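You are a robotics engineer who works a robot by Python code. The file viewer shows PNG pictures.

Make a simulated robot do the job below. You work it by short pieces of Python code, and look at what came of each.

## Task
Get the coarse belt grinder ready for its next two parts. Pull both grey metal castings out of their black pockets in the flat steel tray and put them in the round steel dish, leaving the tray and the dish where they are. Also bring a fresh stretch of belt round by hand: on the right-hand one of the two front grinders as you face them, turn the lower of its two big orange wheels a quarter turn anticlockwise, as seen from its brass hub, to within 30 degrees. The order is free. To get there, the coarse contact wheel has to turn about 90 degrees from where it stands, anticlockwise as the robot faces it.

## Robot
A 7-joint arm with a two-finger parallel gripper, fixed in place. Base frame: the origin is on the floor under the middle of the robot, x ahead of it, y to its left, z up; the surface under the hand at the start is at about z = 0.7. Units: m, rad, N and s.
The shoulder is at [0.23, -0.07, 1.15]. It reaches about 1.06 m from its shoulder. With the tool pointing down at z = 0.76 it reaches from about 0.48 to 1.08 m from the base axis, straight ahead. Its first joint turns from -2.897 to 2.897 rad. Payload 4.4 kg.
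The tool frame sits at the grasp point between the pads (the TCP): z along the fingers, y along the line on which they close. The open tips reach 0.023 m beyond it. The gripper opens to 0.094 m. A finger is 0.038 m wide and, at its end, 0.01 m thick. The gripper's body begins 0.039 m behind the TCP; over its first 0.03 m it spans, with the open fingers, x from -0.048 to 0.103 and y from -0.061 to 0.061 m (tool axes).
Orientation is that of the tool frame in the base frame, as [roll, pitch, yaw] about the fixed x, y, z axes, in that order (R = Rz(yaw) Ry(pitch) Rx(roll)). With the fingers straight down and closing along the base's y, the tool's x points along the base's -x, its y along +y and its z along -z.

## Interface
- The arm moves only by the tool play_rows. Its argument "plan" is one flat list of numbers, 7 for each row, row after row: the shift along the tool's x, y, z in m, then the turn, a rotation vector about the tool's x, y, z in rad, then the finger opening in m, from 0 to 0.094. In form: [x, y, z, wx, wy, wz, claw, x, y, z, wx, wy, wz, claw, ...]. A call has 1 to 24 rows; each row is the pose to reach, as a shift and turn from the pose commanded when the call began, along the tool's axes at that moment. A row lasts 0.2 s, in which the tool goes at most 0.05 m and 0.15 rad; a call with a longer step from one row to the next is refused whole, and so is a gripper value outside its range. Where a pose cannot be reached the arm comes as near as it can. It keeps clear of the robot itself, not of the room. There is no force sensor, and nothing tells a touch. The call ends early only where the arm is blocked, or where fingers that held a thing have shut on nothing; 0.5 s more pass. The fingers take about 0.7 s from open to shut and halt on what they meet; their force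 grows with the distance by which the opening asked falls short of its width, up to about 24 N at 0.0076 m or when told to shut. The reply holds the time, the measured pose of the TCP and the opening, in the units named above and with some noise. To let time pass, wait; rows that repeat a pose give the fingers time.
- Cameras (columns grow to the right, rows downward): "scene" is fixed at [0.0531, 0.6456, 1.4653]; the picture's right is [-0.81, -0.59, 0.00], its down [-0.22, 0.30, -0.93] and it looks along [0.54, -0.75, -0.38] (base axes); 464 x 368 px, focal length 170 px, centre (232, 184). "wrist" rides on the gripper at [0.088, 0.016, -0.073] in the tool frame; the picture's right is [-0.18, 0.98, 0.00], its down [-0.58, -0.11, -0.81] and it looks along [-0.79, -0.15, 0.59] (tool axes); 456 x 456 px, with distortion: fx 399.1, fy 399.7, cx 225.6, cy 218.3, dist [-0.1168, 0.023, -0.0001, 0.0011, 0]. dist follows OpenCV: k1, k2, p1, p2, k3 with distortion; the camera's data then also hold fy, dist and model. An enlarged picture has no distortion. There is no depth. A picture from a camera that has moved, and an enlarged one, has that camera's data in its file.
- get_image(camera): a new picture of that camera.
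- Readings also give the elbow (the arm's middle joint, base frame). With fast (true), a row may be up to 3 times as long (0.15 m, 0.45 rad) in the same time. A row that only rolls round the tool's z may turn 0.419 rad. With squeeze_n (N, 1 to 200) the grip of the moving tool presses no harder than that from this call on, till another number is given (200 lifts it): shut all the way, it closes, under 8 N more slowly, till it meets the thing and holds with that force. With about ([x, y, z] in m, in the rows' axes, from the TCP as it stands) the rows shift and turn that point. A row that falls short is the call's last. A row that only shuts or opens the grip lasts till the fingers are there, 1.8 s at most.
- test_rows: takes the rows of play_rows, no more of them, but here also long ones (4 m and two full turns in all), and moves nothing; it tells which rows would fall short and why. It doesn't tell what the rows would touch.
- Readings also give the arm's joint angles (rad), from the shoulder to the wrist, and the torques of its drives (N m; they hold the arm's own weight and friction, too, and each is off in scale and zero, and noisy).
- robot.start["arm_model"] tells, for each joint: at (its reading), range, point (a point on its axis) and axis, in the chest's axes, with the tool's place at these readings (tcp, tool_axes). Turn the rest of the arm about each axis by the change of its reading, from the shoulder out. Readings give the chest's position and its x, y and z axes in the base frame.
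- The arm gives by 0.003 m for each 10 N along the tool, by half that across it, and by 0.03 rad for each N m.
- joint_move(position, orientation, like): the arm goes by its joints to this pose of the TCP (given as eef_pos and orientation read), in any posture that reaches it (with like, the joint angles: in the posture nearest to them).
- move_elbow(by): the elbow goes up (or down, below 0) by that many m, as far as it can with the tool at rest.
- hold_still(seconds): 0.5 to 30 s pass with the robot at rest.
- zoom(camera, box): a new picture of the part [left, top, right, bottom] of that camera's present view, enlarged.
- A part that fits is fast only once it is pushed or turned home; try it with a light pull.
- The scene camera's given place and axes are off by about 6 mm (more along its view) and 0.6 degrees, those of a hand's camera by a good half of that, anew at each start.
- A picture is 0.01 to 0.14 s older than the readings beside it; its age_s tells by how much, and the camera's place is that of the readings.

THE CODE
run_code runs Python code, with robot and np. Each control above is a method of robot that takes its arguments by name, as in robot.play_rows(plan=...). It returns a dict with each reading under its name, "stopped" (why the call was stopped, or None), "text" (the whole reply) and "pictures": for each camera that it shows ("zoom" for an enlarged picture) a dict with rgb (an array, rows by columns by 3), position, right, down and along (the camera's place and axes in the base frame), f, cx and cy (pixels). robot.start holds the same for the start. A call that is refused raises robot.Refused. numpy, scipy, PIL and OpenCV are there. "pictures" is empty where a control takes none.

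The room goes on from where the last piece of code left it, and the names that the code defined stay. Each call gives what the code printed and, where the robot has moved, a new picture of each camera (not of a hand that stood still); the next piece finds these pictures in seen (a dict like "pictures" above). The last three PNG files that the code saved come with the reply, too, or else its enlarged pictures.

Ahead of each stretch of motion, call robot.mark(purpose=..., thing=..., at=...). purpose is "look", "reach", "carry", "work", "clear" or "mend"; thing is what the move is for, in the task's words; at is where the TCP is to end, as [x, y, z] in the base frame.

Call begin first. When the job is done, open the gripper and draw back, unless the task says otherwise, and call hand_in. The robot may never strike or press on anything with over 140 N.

Request:
begin()

```text
The code runs in /workdir/runs/start0.
time_s: 0.0
eef_pos: [0.4463, 0.3146, 1.4757]
orientation: [-3.14, -0.002, -3.141]
opening: 0.0941
joint angles: [-1.023, -0.035, 0.04, 1.62, 0.002, 1.557, 1.061]
joint torques: [0.12, -18.57, -0.36, -10.21, 0.05, -0.01, -0.01]
elbow: [0.2409, -0.0452, 1.62]
chest position: [0.2315, -0.0005, 1.1502]
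chest axes: [[1.0, 0.0004, -0.0009], [-0.0004, 1.0, -0.0002], [0.0009, 0.0002, 1.0]]
at 0 s; pictures: scene, wrist
```

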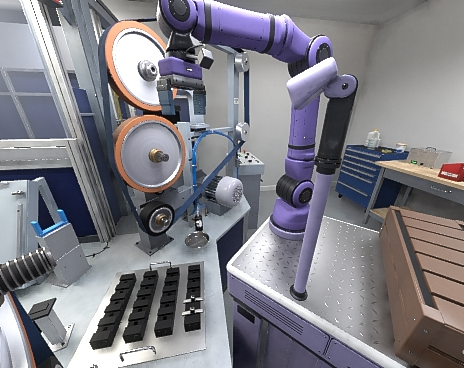

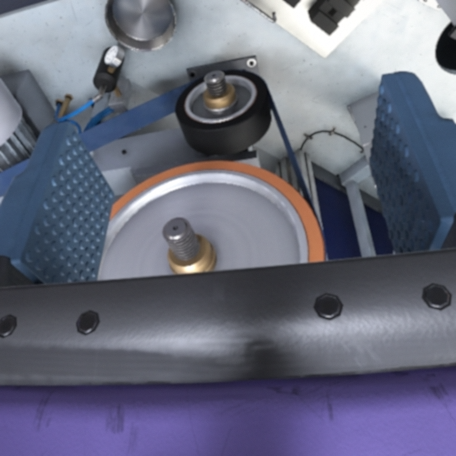

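```python
import cv2, json
from PIL import Image
print({k:v for k,v in robot.start.items() if k not in('pictures',)})
for k,p in robot.start['pictures'].items():
    print(k,{a:b for a,b in p.items() if a!='rgb'})
z1=robot.zoom(camera='scene',box=[70,230,230,368])['pictures']['zoom']
z2=robot.zoom(camera='scene',box=[80,90,260,270])['pictures']['zoom']
z3=robot.zoom(camera='scene',box=[0,0,464,368])['pictures']['zoom']
print(z1['rgb'].shape,{a:b for a,b in z1.items() if a!='rgb'})
```

```text
{'stopped': None, 'text': 'time_s: 0.0\neef_pos: [0.4463, 0.3146, 1.4757]\norientation: [-3.14, -0.002, -3.141]\nopening: 0.0941\njoint angles: [-1.023, -0.035, 0.04, 1.62, 0.002, 1.557, 1.061]\njoint torques: [0.12, -18.57, -0.36, -10.21, 0.05, -0.01, -0.01]\nelbow: [0.2409, -0.0452, 1.62]\nchest position: [0.2315, -0.0005, 1.1502]\nchest axes: [[1.0, 0.0004, -0.0009], [-0.0004, 1.0, -0.0002], [0.0009, 0.0002, 1.0]]', 'time_s': 0.0, 'eef_pos': [0.4463, 0.3146, 1.4757], 'orientation': [-3.14, -0.002, -3.141], 'opening': 0.0941, 'joint angles': [-1.023, -0.035, 0.04, 1.62, 0.002, 1.557, 1.061], 'joint torques': [0.12, -18.57, -0.36, -10.21, 0.05, -0.01, -0.01], 'elbow': [0.2409, -0.0452, 1.62], 'chest position': [0.2315, -0.0005, 1.1502], 'chest axes': [[1.0, 0.0004, -0.0009], [-0.0004, 1.0, -0.0002], [0.0009, 0.0002, 1.0]], 'arm_model': {'at': [-1.02276, -0.03421, 0.03927, 1.61897, 0.0014, 1.55683, 1.06168], 'range': [[-2.86234, 2.86234], [-1.46608, 2.05949], [-2.56563, 2.56563], [0.03491, 2.56563], [-2.86234, 2.86234], [-2.00713, 2.00713], [-3.00197, 3.00197]], 'point': [[-0.0009, -0.0702, -0.1595], [-0.0011, -0.0702, 0.0005], [-0.0037, -0.0743, 0.1403], [0.0106, -0.0473, 0.4681], [0.0752, 0.0688, 0.5081], [0.2122, 0.3144, 0.5043], [0.2123, 0.3144, 0.4343]], 'axis': [[0.0009, 0.0002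, -1.0], [-0.8535, 0.5211, -0.0007], [-0.0187, -0.0293, 0.9994], [-0.8733, 0.4871, -0.0021], [0.4871, 0.8733, -0.0135], [-0.8733, 0.4871, -0.0007], [0.0009, 0.0001, -1.0]], 'slides': [False, False, False, False, False, False, False], 'tcp': [0.2124, 0.3144, 0.3273], 'tool_axes': [[-1.0, -0.0004, -0.0009], [-0.0004, 1.0, 0.0001], [0.0009, 0.0001, -1.0]]}}
scene {'position': array([0.0531, 0.6456, 1.4653]), 'right': array([-0.8098, -0.5867,  0.    ]), 'down': array([-0.2208,  0.3048, -0.9265]), 'along': array([ 0.5435, -0.7503, -0.3764]), 'f': 170.2, 'cx': 232.0, 'cy': 184.0, 'age_s': 0.019}
wrist {'position': array([0.3581, 0.3311, 1.5491]), 'right': array([0.1839, 0.983 , 0.0014]), 'down': array([ 0.5814, -0.1099,  0.8062]), 'along': array([ 0.7926, -0.1474, -0.5916]), 'f': 399.1, 'cx': 225.6, 'cy': 218.3, 'fy': 399.7, 'dist': array([-1.168e-01,  2.300e-02, -1.000e-04,  1.100e-03,  0.000e+00]), 'model': 'radial', 'age_s': 0.034}
(368, 464, 3) {'position': array([0.0531, 0.6456, 1.4653]), 'right': array([-0.8098, -0.5867,  0.    ]), 'down': array([-0.2208,  0.3048, -0.9265]), 'along': array([ 0.5435, -0.7503, -0.3764]), 'f': 454.0, 'cx': 450.7, 'cy': -122.7, 'age_s': 0.019}
at 0 s; pictures: 002_zoom.png, 003_zoom.png, 004_zoom.png
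```

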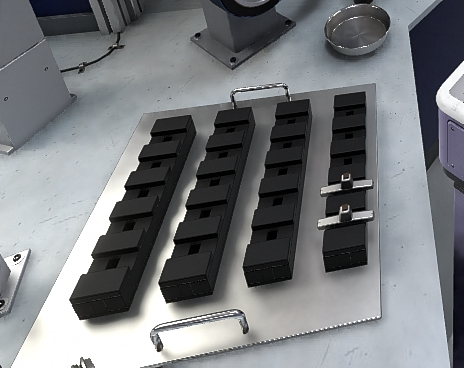

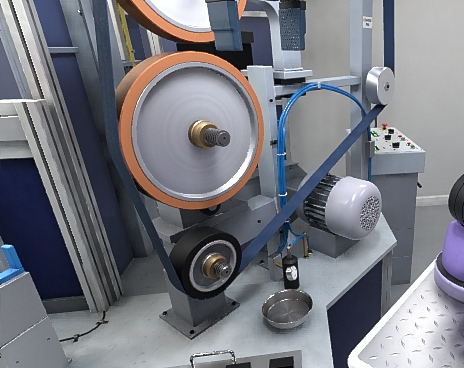

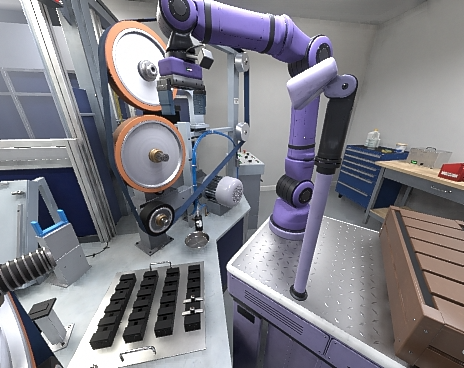

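```python
def save(p,name,s=2):
    im=p['rgb'] if isinstance(p,dict) else p
    Image.fromarray(np.asarray(im).astype(np.uint8)).resize((int(im.shape[1]*s),int(im.shape[0]*s)),Image.BICUBIC).save(name)
def zoom(cam,box):
    return robot.zoom(camera=cam,box=list(box))['pictures']['zoom']
def info(p): return {a:(np.round(b,4) if a!='model' else b) for a,b in p.items() if a!='rgb'}
def ray(p,u,v):
    fy=p.get('fy',p['f'])
    if 'dist' in p and p['dist'] is not None:
        K=np.array([[p['f'],0,p['cx']],[0,fy,p['cy']],[0,0,1]])
        x,y=cv2.undistortPoints(np.array([[[u,v]]],float),K,np.array(p['dist']))[0,0]
    else:
        x,y=(u-p['cx'])/p['f'],(v-p['cy'])/fy
    d=np.array(p['along'])+x*np.array(p['right'])+y*np.array(p['down'])
    return np.array(p['position']),d/np.linalg.norm(d)
def proj(p,P):
    P=np.atleast_2d(P)-np.array(p['position'])
    z=P@p['along'];x=P@p['right']/z;y=P@p['down']/z
    if 'dist' in p and p['dist'] is not None:
        k1,k2,p1,p2,k3=p['dist'];r2=x*x+y*y;k=1+k1*r2+k2*r2**2+k3*r2**3
        x,y=x*k+2*p1*x*y+p2*(r2+2*x*x),y*k+p1*(r2+2*y*y)+2*p2*x*y
    return np.c_[p['cx']+p['f']*x,p['cy']+p.get('fy',p['f'])*y].squeeze()
def tri(rays):
    A=np.zeros((3,3));b=np.zeros(3)
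    for o,d in rays:
        M=np.eye(3)-np.outer(d,d);A+=M;b+=M@o
    X=np.linalg.solve(A,b)
    return X,[float(np.linalg.norm(np.cross(X-o,d))) for o,d in rays]
def onz(p,u,v,z):
    o,d=ray(p,u,v);return o+d*(z-o[2])/d[2]
zc=zoom('scene',[170,282,220,322]);save(zc,'a.png')
zd=zoom('scene',[135,195,222,264]);save(zd,'b.png')
zw=zoom('scene',[95,108,210,199]);save(zw,'c.png')
for p in (zc,zd,zw):print(info(p))
```

```text
{'position': array([0.0531, 0.6456, 1.4653]), 'right': array([-0.8098, -0.5867,  0.    ]), 'down': array([-0.2208,  0.3048, -0.9265]), 'along': array([ 0.5435, -0.7503, -0.3764]), 'f': np.float64(1566.2), 'cx': np.float64(572.4), 'cy': np.float64(-901.6), 'age_s': np.float64(0.019)}
{'position': array([0.0531, 0.6456, 1.4653]), 'right': array([-0.8098, -0.5867,  0.    ]), 'down': array([-0.2208,  0.3048, -0.9265]), 'along': array([ 0.5435, -0.7503, -0.3764]), 'f': np.float64(907.9), 'cx': np.float64(517.3), 'cy': np.float64(-58.7), 'age_s': np.float64(0.019)}
{'position': array([0.0531, 0.6456, 1.4653]), 'right': array([-0.8098, -0.5867,  0.    ]), 'down': array([-0.2208,  0.3048, -0.9265]), 'along': array([ 0.5435, -0.7503, -0.3764]), 'f': np.float64(686.9), 'cx': np.float64(552.8), 'cy': np.float64(307.1), 'age_s': np.float64(0.019)}
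at 0 s; pictures: a.png, b.png, c.png
```

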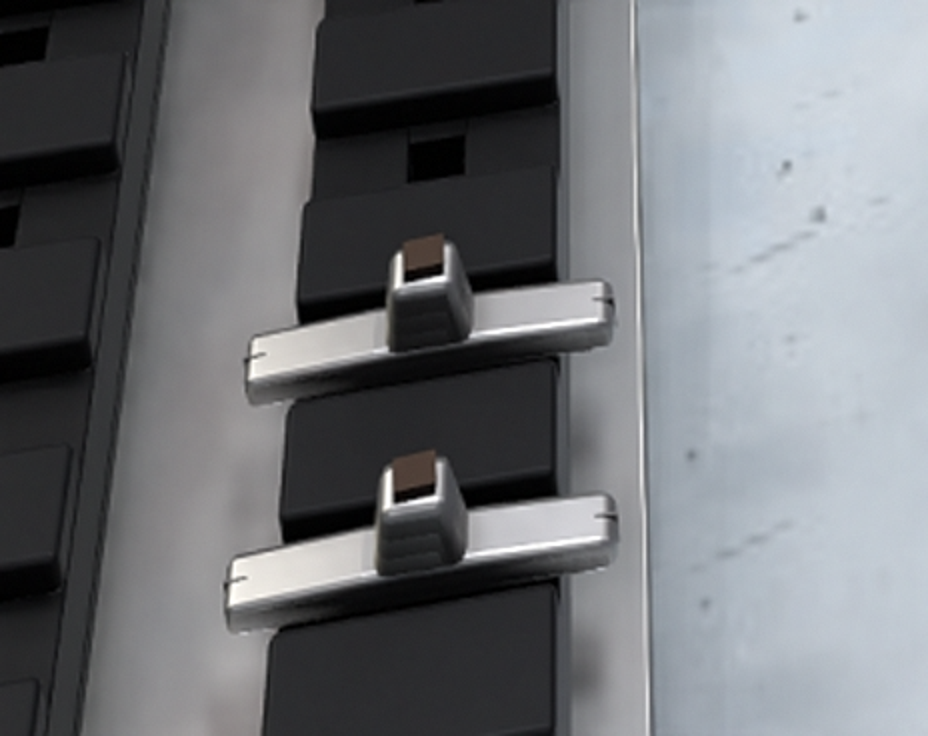

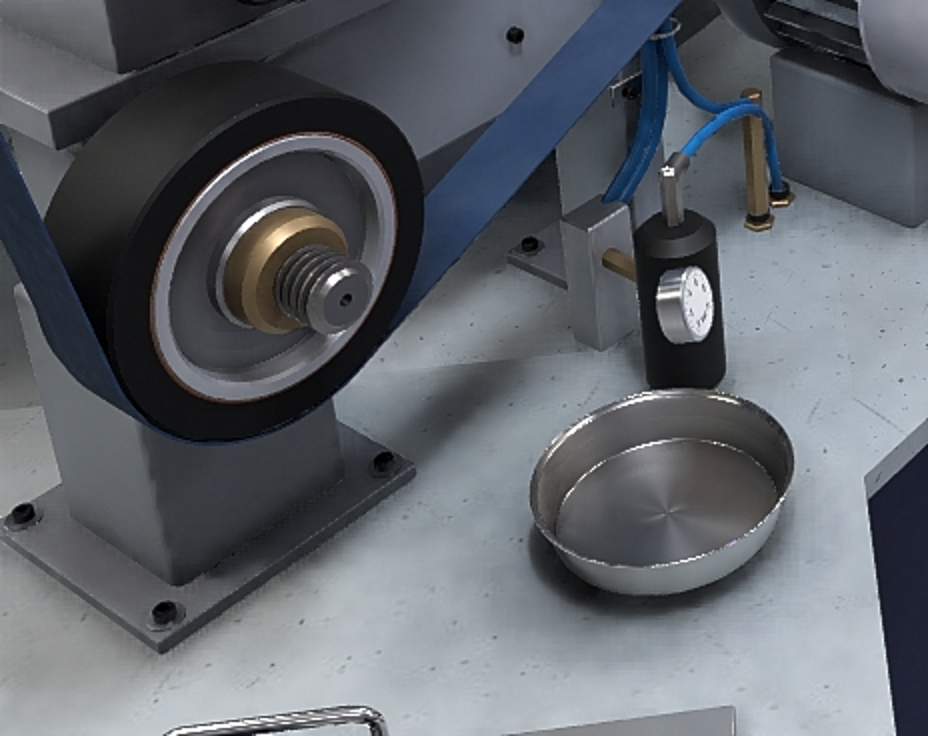

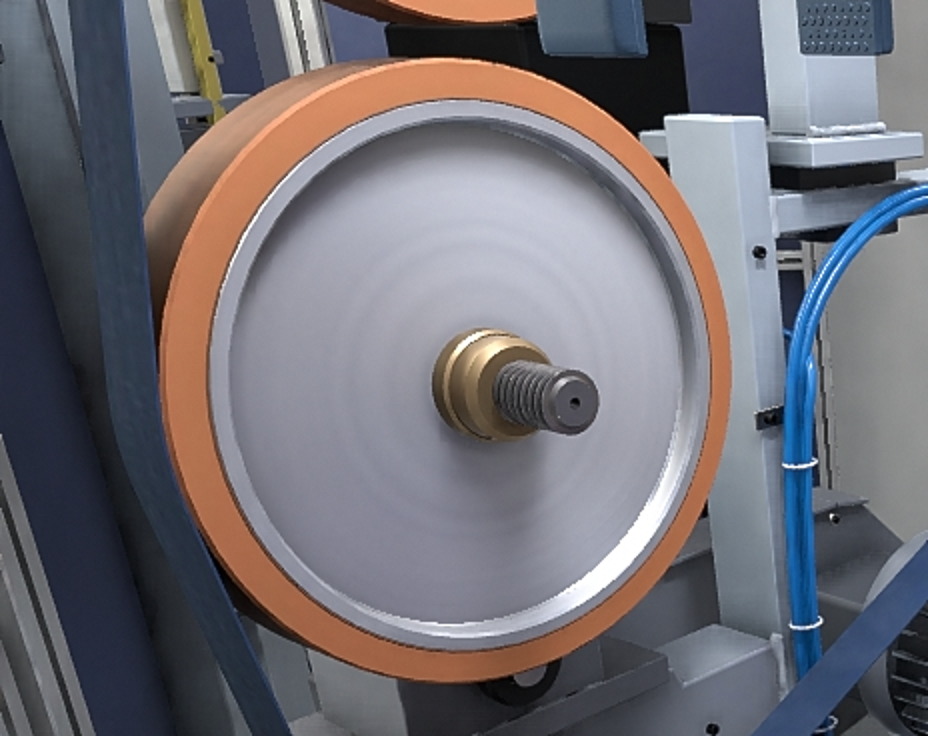

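```python
w0=zoom('wrist',[0,0,456,456]);save(w0,'a.png')
w1=zoom('wrist',[90,0,390,300]);save(w1,'b.png')
w2=zoom('wrist',[90,100,330,340]);save(w2,'c.png')
for p in (w0,w1,w2):print(info(p))
```

```text
{'position': array([0.3581, 0.3311, 1.5491]), 'right': array([0.1839, 0.983 , 0.0014]), 'down': array([ 0.5814, -0.1099,  0.8062]), 'along': array([ 0.7926, -0.1474, -0.5916]), 'f': np.float64(367.6), 'cx': np.float64(226.1), 'cy': np.float64(217.4), 'age_s': np.float64(0.034)}
{'position': array([0.3581, 0.3311, 1.5491]), 'right': array([0.1839, 0.983 , 0.0014]), 'down': array([ 0.5814, -0.1099,  0.8062]), 'along': array([ 0.7926, -0.1474, -0.5916]), 'f': np.float64(575.2), 'cx': np.float64(205.8), 'cy': np.float64(333.7), 'age_s': np.float64(0.034)}
{'position': array([0.3581, 0.3311, 1.5491]), 'right': array([0.1839, 0.983 , 0.0014]), 'down': array([ 0.5814, -0.1099,  0.8062]), 'along': array([ 0.7926, -0.1474, -0.5916]), 'f': np.float64(740.6), 'cx': np.float64(258.5), 'cy': np.float64(224.6), 'age_s': np.float64(0.034)}
at 0 s; pictures: a.png, b.png, c.png
```

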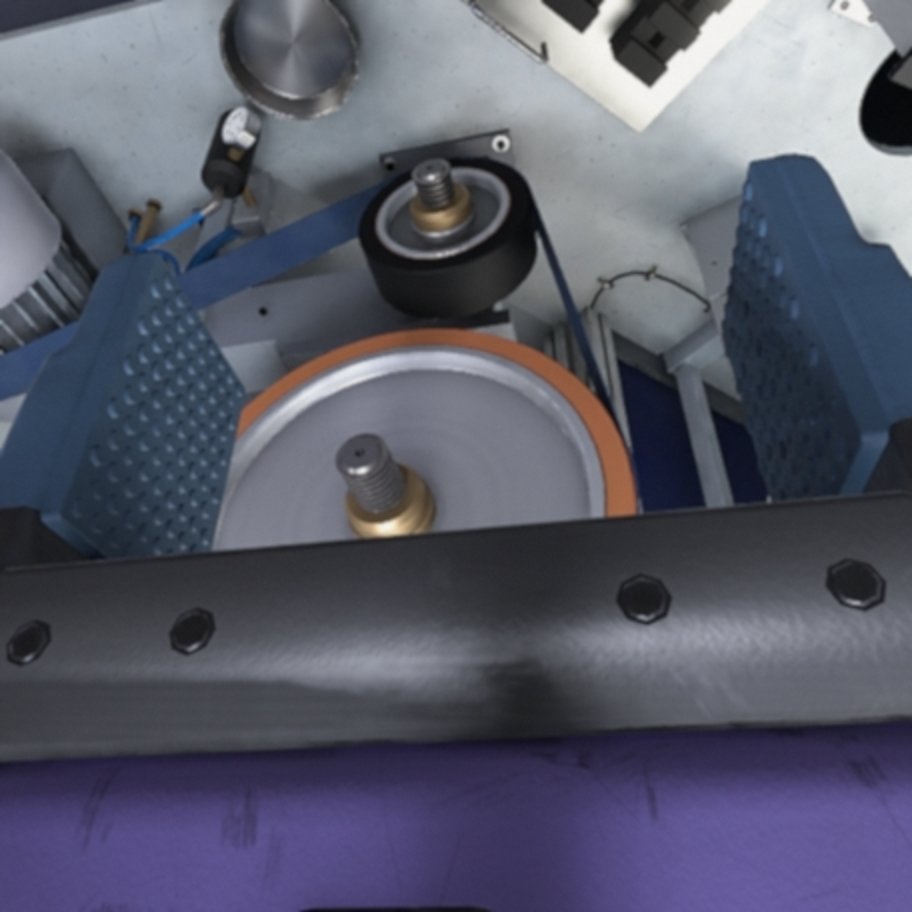

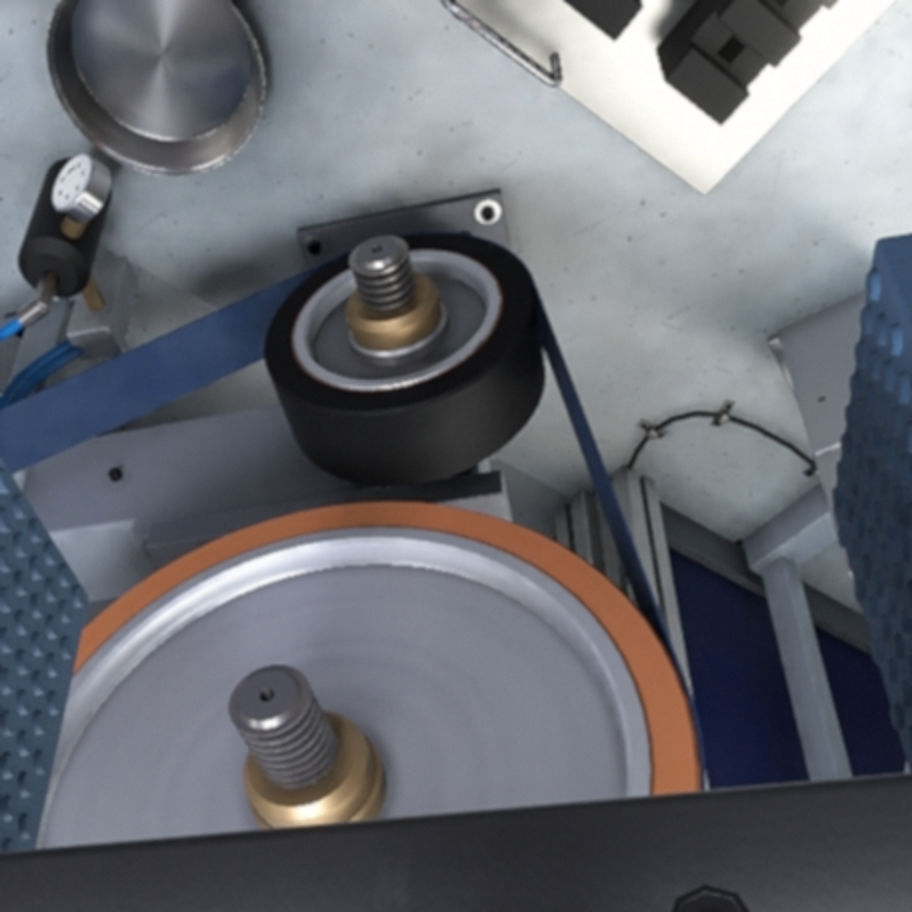

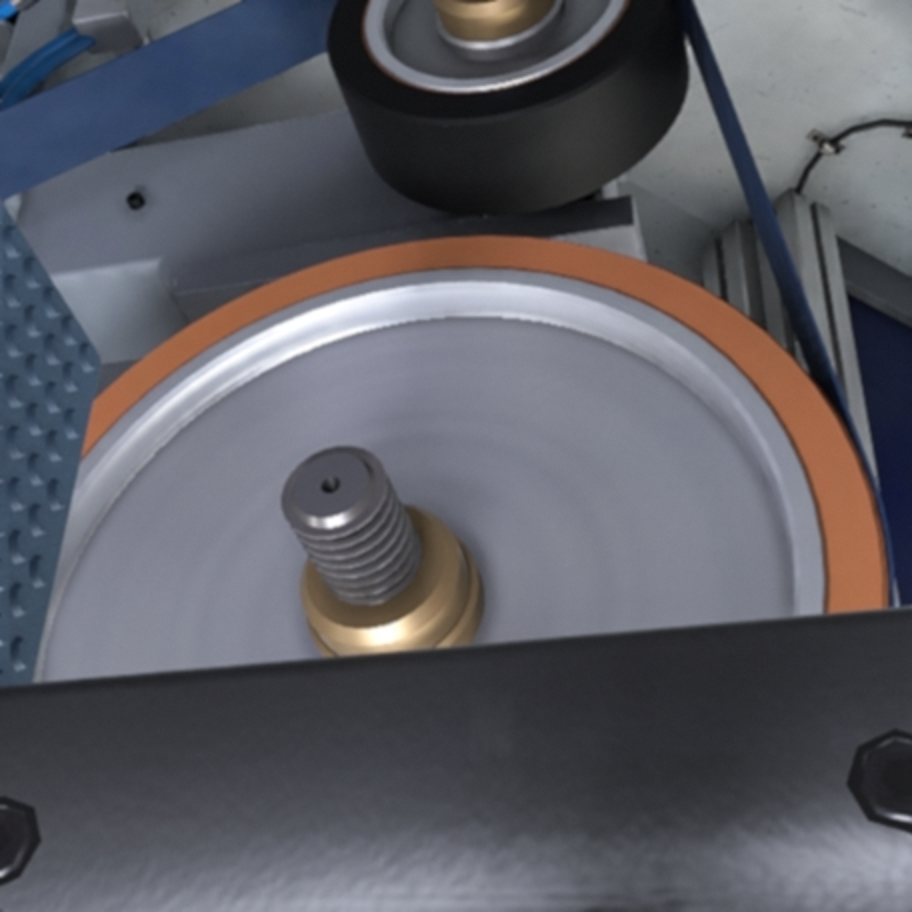

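```python
np.set_printoptions(precision=4,suppress=True)
def R2(p,u,v): return ray(p,u/2,v/2)
print('shaft tip',tri([R2(zw,575,403),R2(w2,331,485)]))
print('small shaft tip',tri([R2(zd,346,300),R2(w1,377,249)]))
print('dish centre',tri([R2(zd,669,513),R2(w1,162,55)]))
print('bolt R',tri([R2(zd,383,458),R2(w1,314,246)]))
print('bolt L',tri([R2(zd,164,608),R2(w1,488,212)]))
print('tray corner',tri([ray(z1,143,113),R2(w1,706,194)]))
print('gauge',tri([R2(zd,698,303),R2(w1,72,182)]))
def orange(p):
    h=cv2.cvtColor(p['rgb'].astype(np.uint8),cv2.COLOR_RGB2HSV)
    return (h[...,0]>4)&(h[...,0]<14)&(h[...,1]>100)&(h[...,2]>90)
zs=zoom('scene',[140,140,180,172]);save(zs,'a.png')
ws=zoom('wrist',[150,200,240,290]);save(ws,'b.png')
zl=zoom('scene',[0,180,140,368]);save(zl,'c.png')
```

```text
shaft tip (array([0.7267, 0.2077, 1.2849]), [0.0058361077526212215, 0.005836107752621098])
small shaft tip (array([0.7537, 0.2404, 0.946 ]), [0.0039687225949767875, 0.003968722594976688])
dish centre (array([0.715 , 0.09  , 0.7301]), [0.0019114580501215944, 0.0019114580501216416])
bolt R (array([0.8795, 0.1602, 0.7362]), [0.005574539826484043, 0.005574539826483881])
bolt L (array([0.8803, 0.3   , 0.7286]), [0.0052949755046358725, 0.005294975504635659])
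tray corner (array([0.9087, 0.4711, 0.7098]), [0.005436250582860896, 0.005436250582860764])
gauge (array([0.7392, 0.0322, 0.8323]), [0.0027662169410890627, 0.002766216941089144])
at 0 s; pictures: a.png, b.png, c.png
```

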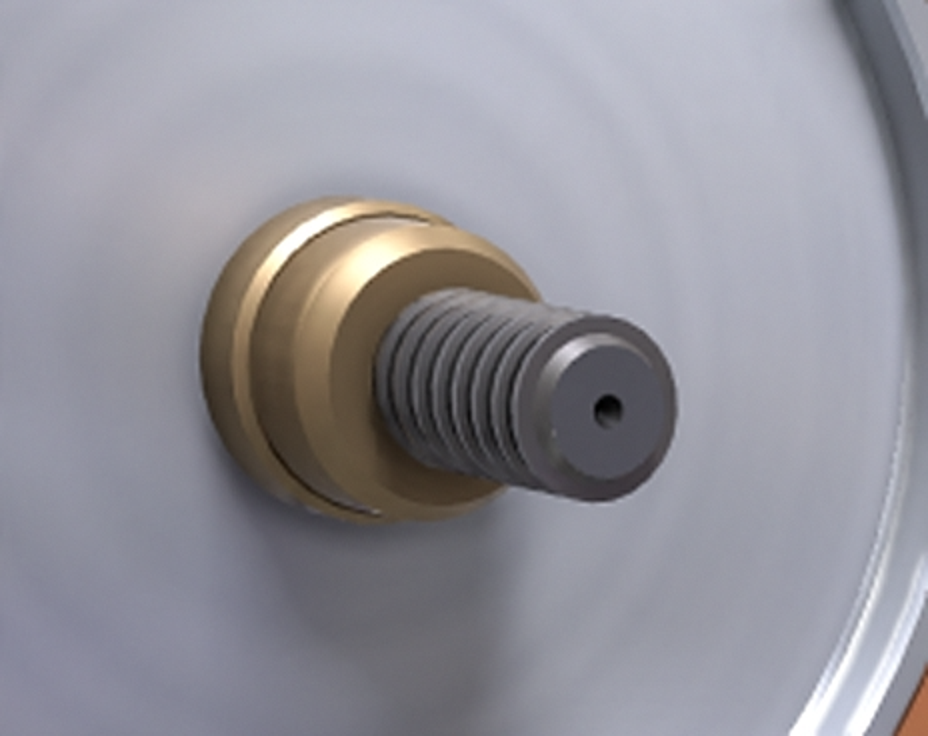

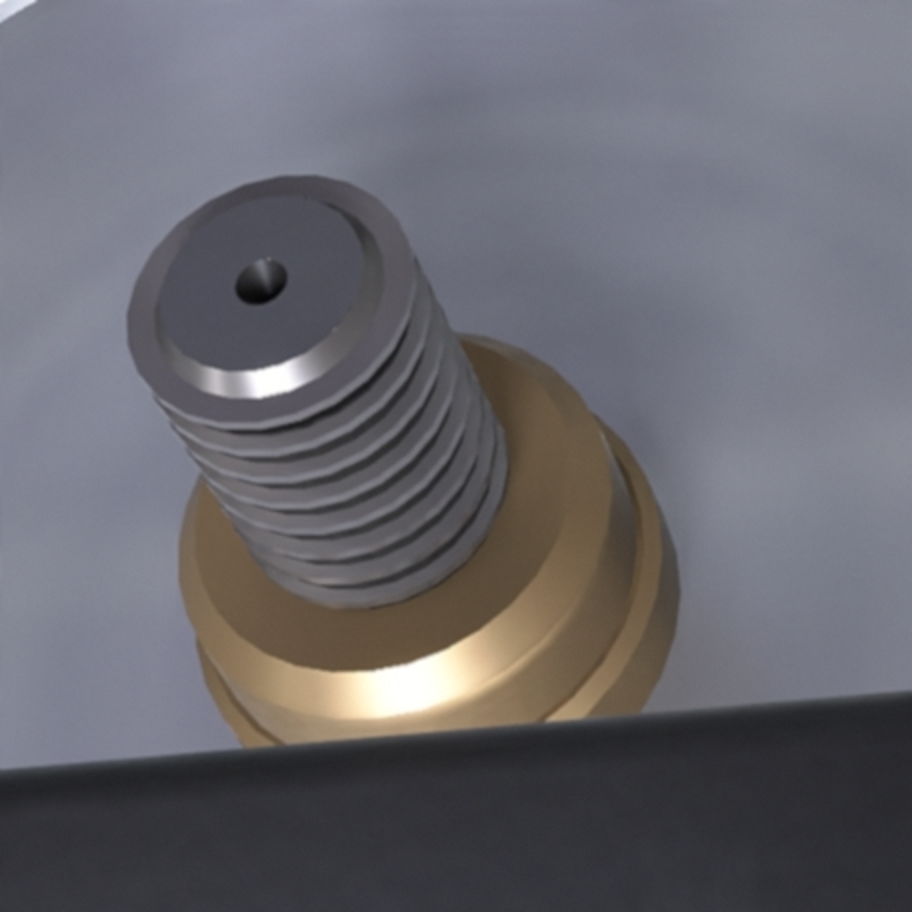

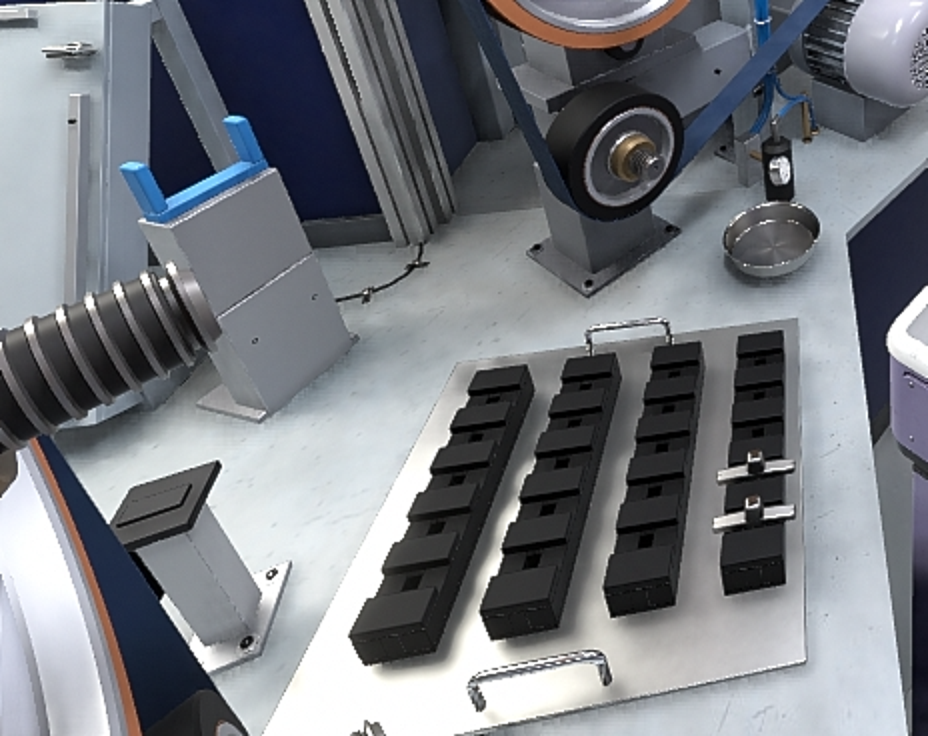

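```python
sc=robot.start['pictures']['scene']
print('other shaft tip',onz(zl,210/2,300/2,1.285))
for z in (0.74,0.76,0.78):
    print(z,[onz(zc,u/2,v/2,z) for u,v in [(250,358),(610,299),(228,582),(614,516),(424,252),(414,469)]])
print('tray',[onz(z1,u,v,0.71) for u,v in [(143,113),(376,83),(381,318)]])
from scipy.optimize import least_squares
from scipy.spatial.transform import Rotation as Rot
# inner edge of orange ring
def inner_pts(p,cen,angs,rmax):
    m=orange(p);out=[]
    for a in angs:
        for r in np.arange(60,rmax,0.25):
            u=cen[0]+r*np.cos(a);v=cen[1]+r*np.sin(a)
            if not(0<=u<m.shape[1] and 0<=v<m.shape[0]):break
            if m[int(v),int(u)]: out.append((u,v));break
    return np.array(out)
ps=inner_pts(zw,(232,187),np.linspace(0,2*np.pi,60),200)
pw=inner_pts(w1,(190,400),np.linspace(-2.7,-0.1,40),200)
def circ_res(x,sets):
    c=x[:3];n=np.array([np.cos(x[3]),np.sin(x[3]),0]);r=[]
    for p,pts in sets:
        for u,v in pts:
            o,d=ray(p,u,v);X=o+d*((c-o)@n)/(d@n);r.append(np.linalg.norm(X-c)-x[4])
    return np.array(r)
s=least_squares(circ_res,[0.8,0.2,1.28,0,0.17],args=([(zw,ps),(w1,pw)],),loss='soft_l1',f_scale=0.002);print(s.x,np.std(s.fun))
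s=least_squares(lambda x:circ_res(np.r_[x,0.18],[(zw,ps)]),[0.8,0.2,1.28,0],loss='soft_l1',f_scale=0.002);print(s.x,np.std(s.fun))
s=least_squares(lambda x:circ_res(np.r_[x,0.18],[(w1,pw)]),[0.8,0.2,1.28,0],loss='soft_l1',f_scale=0.002);print(s.x,np.std(s.fun))
zg=zoom('scene',[140,35,250,130]);save(zg,'a.png')
zf=zoom('scene',[155,85,215,130]);save(zf,'b.png')
zr=zoom('scene',[220,0,464,330]);save(zr,'c.png')
print(2*proj(zf,[[0.4463,0.3146+s*0.047,1.4757-0.023] for s in(1,-1)]))
```

```text
other shaft tip [0.3563 0.6443 1.285 ]
0.74 [array([0.4976, 0.3797, 0.74  ]), array([0.4408, 0.3218, 0.74  ]), array([0.4636, 0.4133, 0.74  ]), array([0.4062, 0.3553, 0.74  ]), array([0.4842, 0.3396, 0.74  ]), array([0.449 , 0.3742, 0.74  ])]
0.76 [array([0.4854, 0.387 , 0.76  ]), array([0.4301, 0.3308, 0.76  ]), array([0.4523, 0.4197, 0.76  ]), array([0.3965, 0.3633, 0.76  ]), array([0.4723, 0.348 , 0.76  ]), array([0.4381, 0.3817, 0.76  ])]
0.78 [array([0.4731, 0.3943, 0.78  ]), array([0.4194, 0.3397, 0.78  ]), array([0.441 , 0.4261, 0.78  ]), array([0.3868, 0.3713, 0.78  ]), array([0.4604, 0.3564, 0.78  ]), array([0.4271, 0.3892, 0.78  ])]
tray [array([0.9144, 0.4743, 0.71  ]), array([0.6002, 0.1564, 0.71  ]), array([0.3216, 0.4299, 0.71  ])]
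[ 0.7901  0.2168  1.2866 -0.0356  0.1533] 0.00548226754867818
[0.9066 0.1515 1.2615 0.0521] 0.0005514370806876524
[0.8695 0.1803 1.2325 0.0344] 0.0005090414962352669
[[264.8473 564.5368]
 [684.1781 552.8827]]
at 0 s; pictures: a.png, b.png, c.png
```

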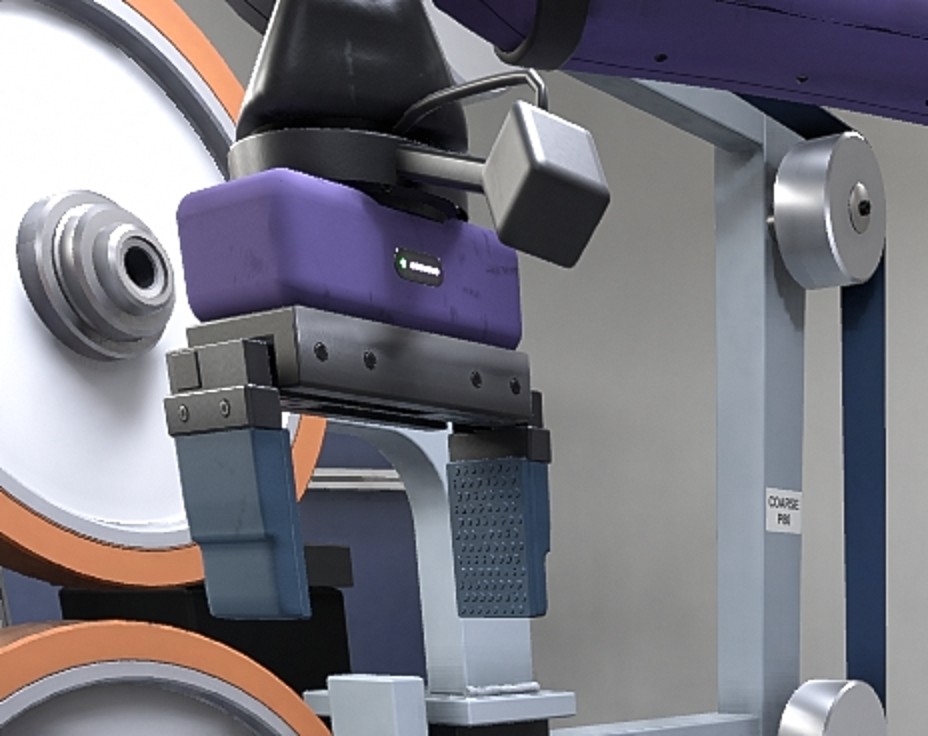

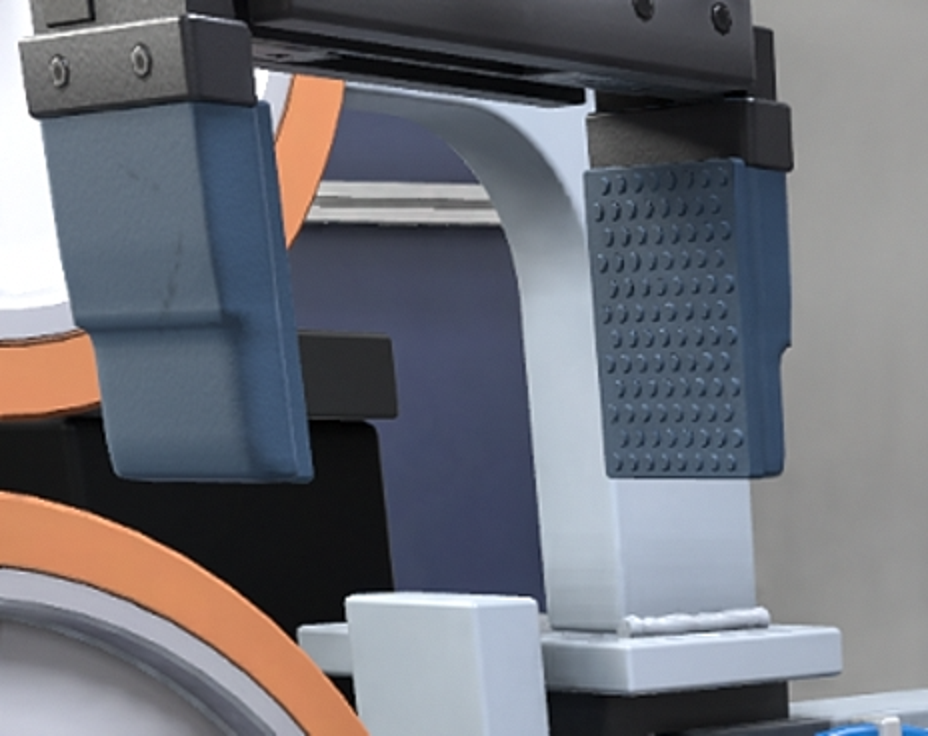

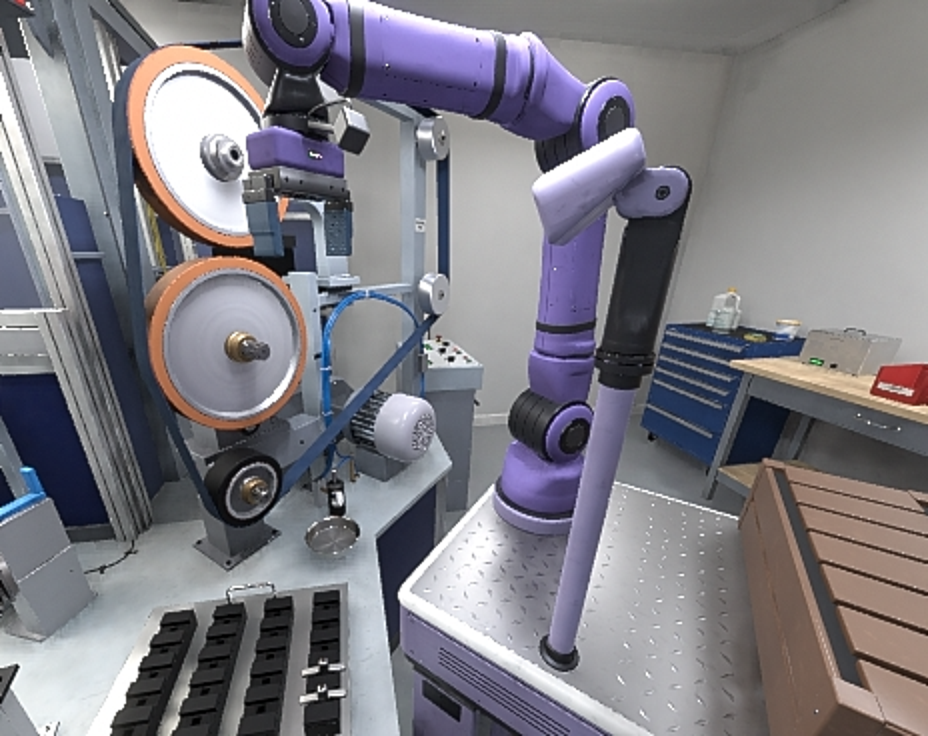

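```python
def pose(r): return np.array(r['eef_pos']),Rot.from_euler('xyz',r['orientation']).as_matrix()
P0,R0=pose(robot.start)
def overlay(p,pts,name,s=2,lines=None):
    im=np.array(Image.fromarray(p['rgb'].astype(np.uint8)).resize((p['rgb'].shape[1]*s,p['rgb'].shape[0]*s),Image.BICUBIC))
    if pts is not None and len(pts):
        for q in np.atleast_2d(proj(p,np.array(pts))): cv2.circle(im,(int(round(q[0]*s)),int(round(q[1]*s))),3,(255,0,0),-1)
    for L in (lines or []):
        q=np.round(proj(p,np.array(L))*s).astype(np.int32);cv2.polylines(im,[q],False,(0,255,0),1,cv2.LINE_AA)
    Image.fromarray(im).save(name)
def padlines(P,R,o): return [[P+R@np.array([x,sg*o/2,z]) for x,z in [(0.019,-0.03),(0.019,0.023),(-0.019,0.023),(-0.019,-0.03)]] for sg in(1,-1)]
overlay(w0,[P0],'a.png',lines=padlines(P0,R0,0.094))
overlay(zf,[P0],'b.png',lines=padlines(P0,R0,0.094))
zv=zoom('scene',[30,0,260,182])
def vline(p,u,v,d=1.0,h=0.5):
    o,dd=ray(p,u,v);X=o+dd*d;return [X+[0,0,h],X-[0,0,h]]
overlay(zv,None,'c.png',lines=[vline(zv,u,200) for u in (60,110,380,402,430)])
for z in (0.8,0.85,0.9):print(z,onz(zr,545/2,497/2,z),onz(zr,402/2,595/2,z),onz(zr,560/2,657/2,z))
```

```text
0.8 [ 0.2867 -0.3601  0.8   ] [0.4187 0.1719 0.8   ] [0.1084 0.113  0.8   ]
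0.85 [ 0.2692 -0.2845  0.85  ] [0.3913 0.2075 0.85  ] [0.1043 0.153  0.85  ]
0.9 [ 0.2516 -0.2089  0.9   ] [0.3638 0.2431 0.9   ] [0.1001 0.193  0.9   ]
at 0 s; pictures: a.png, b.png, c.png
```

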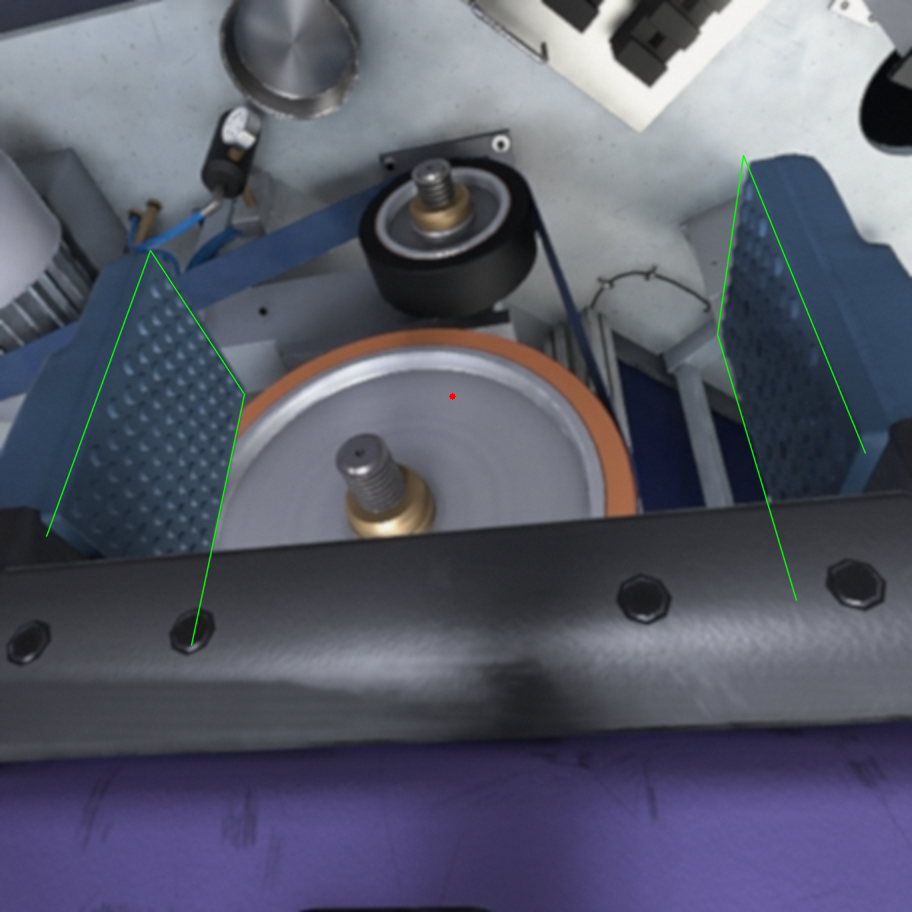

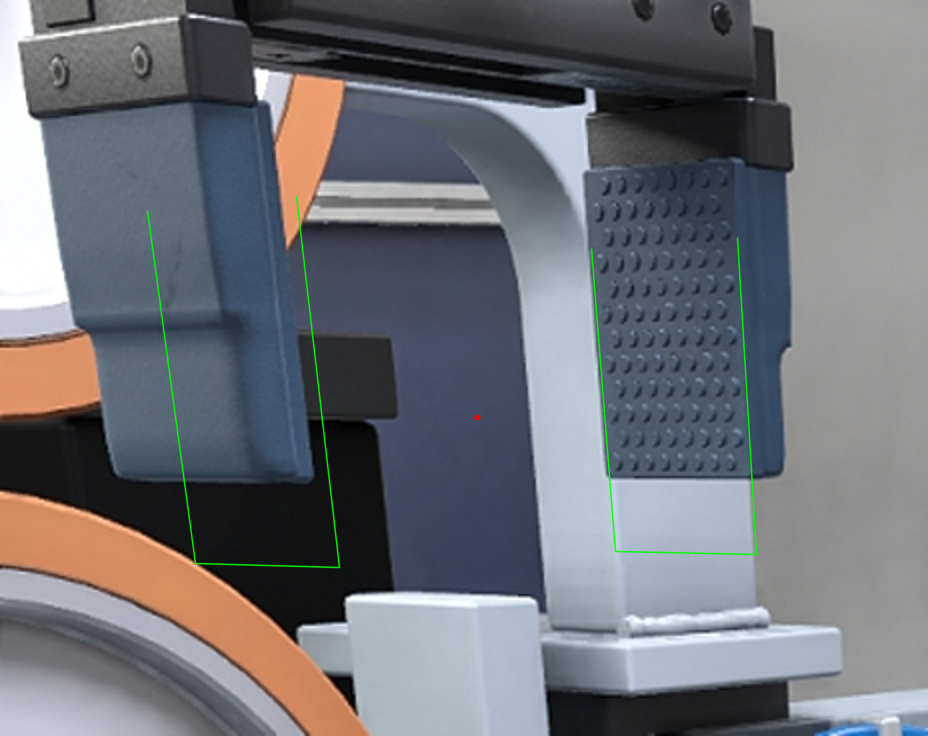

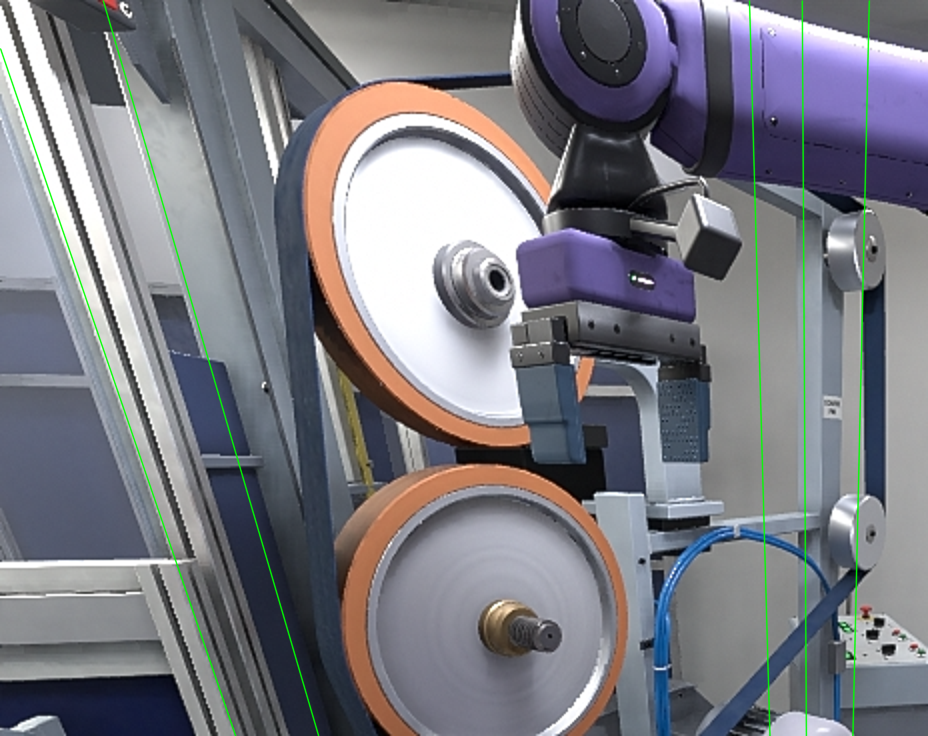

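```python
# bundle adjustment: offsets of both cameras + named points
OBS={}   # name -> list of (pic,u,v)
KNOWN=[] # (pic,u,v,X)
def tag(p,cam,r=None):
    p['cam']=cam
    if cam=='wrist': p['Rt']=pose(r)[1]
    return p
for p in (z1,z2,zc,zd,zw,zs,zl,zg,zf,zr,zv,sc): tag(p,'scene')
for p in (w0,w1,w2,ws): tag(p,'wrist',robot.start)
def ob(name,p,u,v): OBS.setdefault(name,[]).append((p,u/2,v/2))
ob('shaft',zs,608,411);ob('shaft',ws,261,281)
ob('sshaft',zd,346,300);ob('sshaft',w1,377,249)
ob('dish',zd,669,513);ob('dish',w1,162,55)
ob('boltR',zd,383,458);ob('boltR',w1,314,246)
ob('boltL',zd,164,608);ob('boltL',w1,488,213)
ob('trayc',z1,286,226);ob('trayc',w1,706,194)
ob('gauge',zd,698,303);ob('gauge',w1,72,182)
ob('armbolt',zd,516,35);ob('armbolt',w2,136,200)
ob('plateL',zd,162,648);ob('plateL',w1,500,191)
ob('plateR',zd,416,466);ob('plateR',w1,298,231)
for p,u,v,l in [(zf,315,483,(0.019,0.047)),(zf,752,477,(0.019,-0.047)),(zf,607,477,(-0.019,-0.047)),(w0,245,395,(-0.019,-0.047)),(w0,722,335,(-0.019,0.047)),(w0,750,160,(0.019,0.047)),(w0,153,251,(0.019,-0.047))]:
    KNOWN.append((p,u/2,v/2,P0+R0@np.array([l[0],l[1],0.023])))
CAL=np.zeros(12)
def cor(p,c=None):
    c=CAL if c is None else c
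    q=dict(p)
    if p['cam']=='scene': dt=c[:3];dR=Rot.from_rotvec(c[3:6]).as_matrix()
    else: dt=p['Rt']@c[6:9];dR=Rot.from_rotvec(p['Rt']@c[9:12]).as_matrix()
    q['position']=p['position']+dt
    for k in('right','down','along'):q[k]=dR@p[k]
    return q
def ba(verbose=True):
    global CAL,PT
    names=[n for n in OBS if len(OBS[n])>1]
    X0=[tri([ray(cor(p),u,v) for p,u,v in OBS[n]])[0] for n in names]
    def res(x,lab=None):
        c=x[:12];r=[c[:3]/0.007,c[3:6]/0.0105,c[6:9]/0.003,c[9:]/0.006]
        for i,n in enumerate(names):
            X=x[12+3*i:15+3*i]
            for p,u,v in OBS[n]:
                D=np.linalg.norm(X-p['position'])
                e=(proj(cor(p,c),X)-[u,v])/p['f']/np.hypot(0.0015,0.0004/D);r.append(e)
                if lab is not None: lab.setdefault(n,[]).append(round(float(np.linalg.norm(e)),1))
        for p,u,v,X in KNOWN:
            D=np.linalg.norm(X-p['position']);e=(proj(cor(p,c),X)-[u,v])/p['f']*D/0.001;r.append(e)
            if lab is not None: lab.setdefault('known',[]).append(round(float(np.linalg.norm(e)),1))
        return np.concatenate(r)
    s=least_squares(res,np.r_[CAL,np.ravel(X0)],loss='soft_l1',f_scale=2,x_scale=0.01)
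    CAL=s.x[:12];PT={n:s.x[12+3*i:15+3*i] for i,n in enumerate(names)}
    lab={};res(s.x,lab)
    if verbose:
        print('CAL',CAL)
        for n in names:print(n,PT[n],lab[n])
        print(lab['known'])
ba()
print('shoulder px',2*proj(cor(zr),[0.23,-0.07,1.15]),2*proj(cor(zr),[0.23,-0.07,0.99]))
for z in (0.95,0.99):print(z,[onz(cor(zr),u/2,v/2,z) for u,v in[(399,595),(560,657),(495,487),(600,722)]])
for z in (0.74,0.76,0.78):
    print(z,[onz(cor(zc),u/2,v/2,z) for u,v in [(250,358),(610,299),(228,582),(614,516),(424,252),(414,469)]])
s=least_squares(circ_res,[0.8,0.2,1.28,0,0.17],args=([(cor(zw),ps),(cor(w1),pw)],),loss='soft_l1',f_scale=0.002);print(s.x,np.std(s.fun))
```

```text
CAL [ 0.0076 -0.0049 -0.0062  0.0086  0.0104 -0.0045  0.0003 -0.0008  0.0006
  0.0023 -0.0018 -0.0045]
shaft [0.747  0.1961 1.2661] [0.6, 0.5]
sshaft [0.7673 0.2335 0.9222] [0.1, 0.0]
dish [0.7321 0.0759 0.6927] [0.7, 0.5]
boltR [0.902  0.1485 0.6987] [0.7, 0.6]
boltL [0.898  0.2947 0.6979] [0.2, 0.2]
trayc [0.9197 0.4706 0.6874] [0.3, 0.3]
gauge [0.7601 0.0133 0.7944] [0.1, 0.1]
armbolt [0.9171 0.0036 0.925 ] [0.4, 0.3]
plateL [0.8883 0.3054 0.6839] [0.6, 0.6]
plateR [0.8905 0.1362 0.6901] [0.3, 0.3]
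[0.8, 0.6, 0.7, 0.3, 0.4, 0.4, 0.1]
shoulder px [551.3798 422.1864] [540.2612 490.7461]
0.95 [array([0.3342, 0.2883, 0.95  ]), array([0.0956, 0.2404, 0.95  ]), array([ 0.3351, -0.0833,  0.95  ]), array([0.0352, 0.2921, 0.95  ])]
0.99 [array([0.3127, 0.316 , 0.99  ]), array([0.0928, 0.2718, 0.99  ]), array([ 0.3136, -0.0264,  0.99  ]), array([0.0372, 0.3194, 0.99  ])]
0.74 [array([0.4887, 0.3837, 0.74  ]), array([0.4326, 0.3271, 0.74  ]), array([0.4558, 0.4167, 0.74  ]), array([0.3991, 0.3599, 0.74  ]), array([0.4751, 0.3444, 0.74  ]), array([0.4411, 0.3784, 0.74  ])]
0.76 [array([0.4768, 0.3908, 0.76  ]), array([0.4223, 0.3358, 0.76  ]), array([0.4448, 0.4229, 0.76  ]), array([0.3897, 0.3677, 0.76  ]), array([0.4636, 0.3527, 0.76  ]), array([0.4305, 0.3857, 0.76  ])]
0.78 [array([0.4649, 0.398 , 0.78  ]), array([0.4119, 0.3445, 0.78  ]), array([0.4338, 0.4291, 0.78  ]), array([0.3803, 0.3755, 0.78  ]), array([0.4521, 0.3609, 0.78  ]), array([0.4199, 0.393 , 0.78  ])]
[0.818  0.1979 1.2649 0.0389 0.1604] 0.0008574949545800796
at 0 s; pictures: none, as the robot has not moved
```

```python
zb=tag(zoom('scene',[165,290,223,336]),'scene');save(zb,'a.png')
from scipy.spatial.transform import Slerp
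from scipy.interpolate import BSpline
def Rdown(yaw,tilt=0):
    # tilt: about tool y; >0 leans the wrist toward tool +x (camera side)
    return Rot.from_euler('z',yaw,degrees=True).as_matrix()@np.diag([-1.,1,-1])@Rot.from_euler('y',-tilt,degrees=True).as_matrix()
CMD=[P0.copy(),R0.copy(),0.094]
def rows_of(poses):
    P,R,_=CMD;out=[]
    for p,r,o in poses: out+=list(R.T@(p-P))+list(Rot.from_matrix(R.T@r).as_rotvec())+[o]
    return [float(x) for x in out]
def ease(t): return np.clip(t,0,1)**2*(3-2*np.clip(t,0,1))
def path(ctrl,R1=None,o1=None,vmax=0.045,wmax=0.13,rwin=(0,1),owin=(0,1),nmin=3):
    Pa,Ra,oa=CMD;R1=Ra if R1 is None else R1;o1=oa if o1 is None else o1
    C=np.array([Pa]+[np.array(c,float) for c in ctrl]);k=min(2,len(C)-1)
    kn=np.r_[[0]*k,np.linspace(0,1,len(C)-k+1),[1]*k]
    u=np.linspace(0,1,600);X=BSpline(kn,C,k)(u)
    L=np.r_[0,np.cumsum(np.linalg.norm(np.diff(X,axis=0),axis=1))]
    s=L/L[-1] if L[-1]>1e-5 else u
    rv=Rot.from_matrix(Ra.T@R1).as_rotvec()
    fr=s if rwin==(0,1) else ease((s-rwin[0])/(rwin[1]-rwin[0]))
    cost=np.r_[0,np.cumsum(np.maximum(np.diff(L)/vmax,np.diff(fr)*np.linalg.norm(rv)/wmax))]
    for n in range(nmin,60):
        i=np.arange(n);w=np.minimum(1,np.minimum((i+1)/2.5,(n-i)/3.))
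        if w.sum()>=cost[-1]:break
    cs=np.cumsum(w)/w.sum()*cost[-1];out=[]
    for c in cs:
        p=np.array([np.interp(c,cost,X[:,j]) for j in range(3)]);f=np.interp(c,cost,fr);ss=np.interp(c,cost,s)
        out.append((p,Ra@Rot.from_rotvec(rv*f).as_matrix(),float(oa+(o1-oa)*np.clip((ss-owin[0])/(owin[1]-owin[0]),0,1))))
    return out
def test(poses): print(len(poses),'rows;',robot.test_rows(plan=rows_of(poses))['text'])
def play(poses,**kw):
    global LAST
    LAST=robot.play_rows(plan=rows_of(poses),**kw)
    print(LAST['text'])
    if LAST['stopped'] is None: CMD[:]=[poses[-1][0].copy(),poses[-1][1].copy(),poses[-1][2]]
    else: CMD[:2]=pose(LAST)
    P,R=pose(LAST);print('err',P-CMD[0],Rot.from_matrix(R@CMD[1].T).as_rotvec())
    return LAST
pl=path([[0.45,0.386,1.15],[0.433,0.386,0.84]],Rdown(-45),0.05)
test(pl)
```

```text
17 rows; every row is in reach
at 0 s; pictures: scene, wrist, a.png
```

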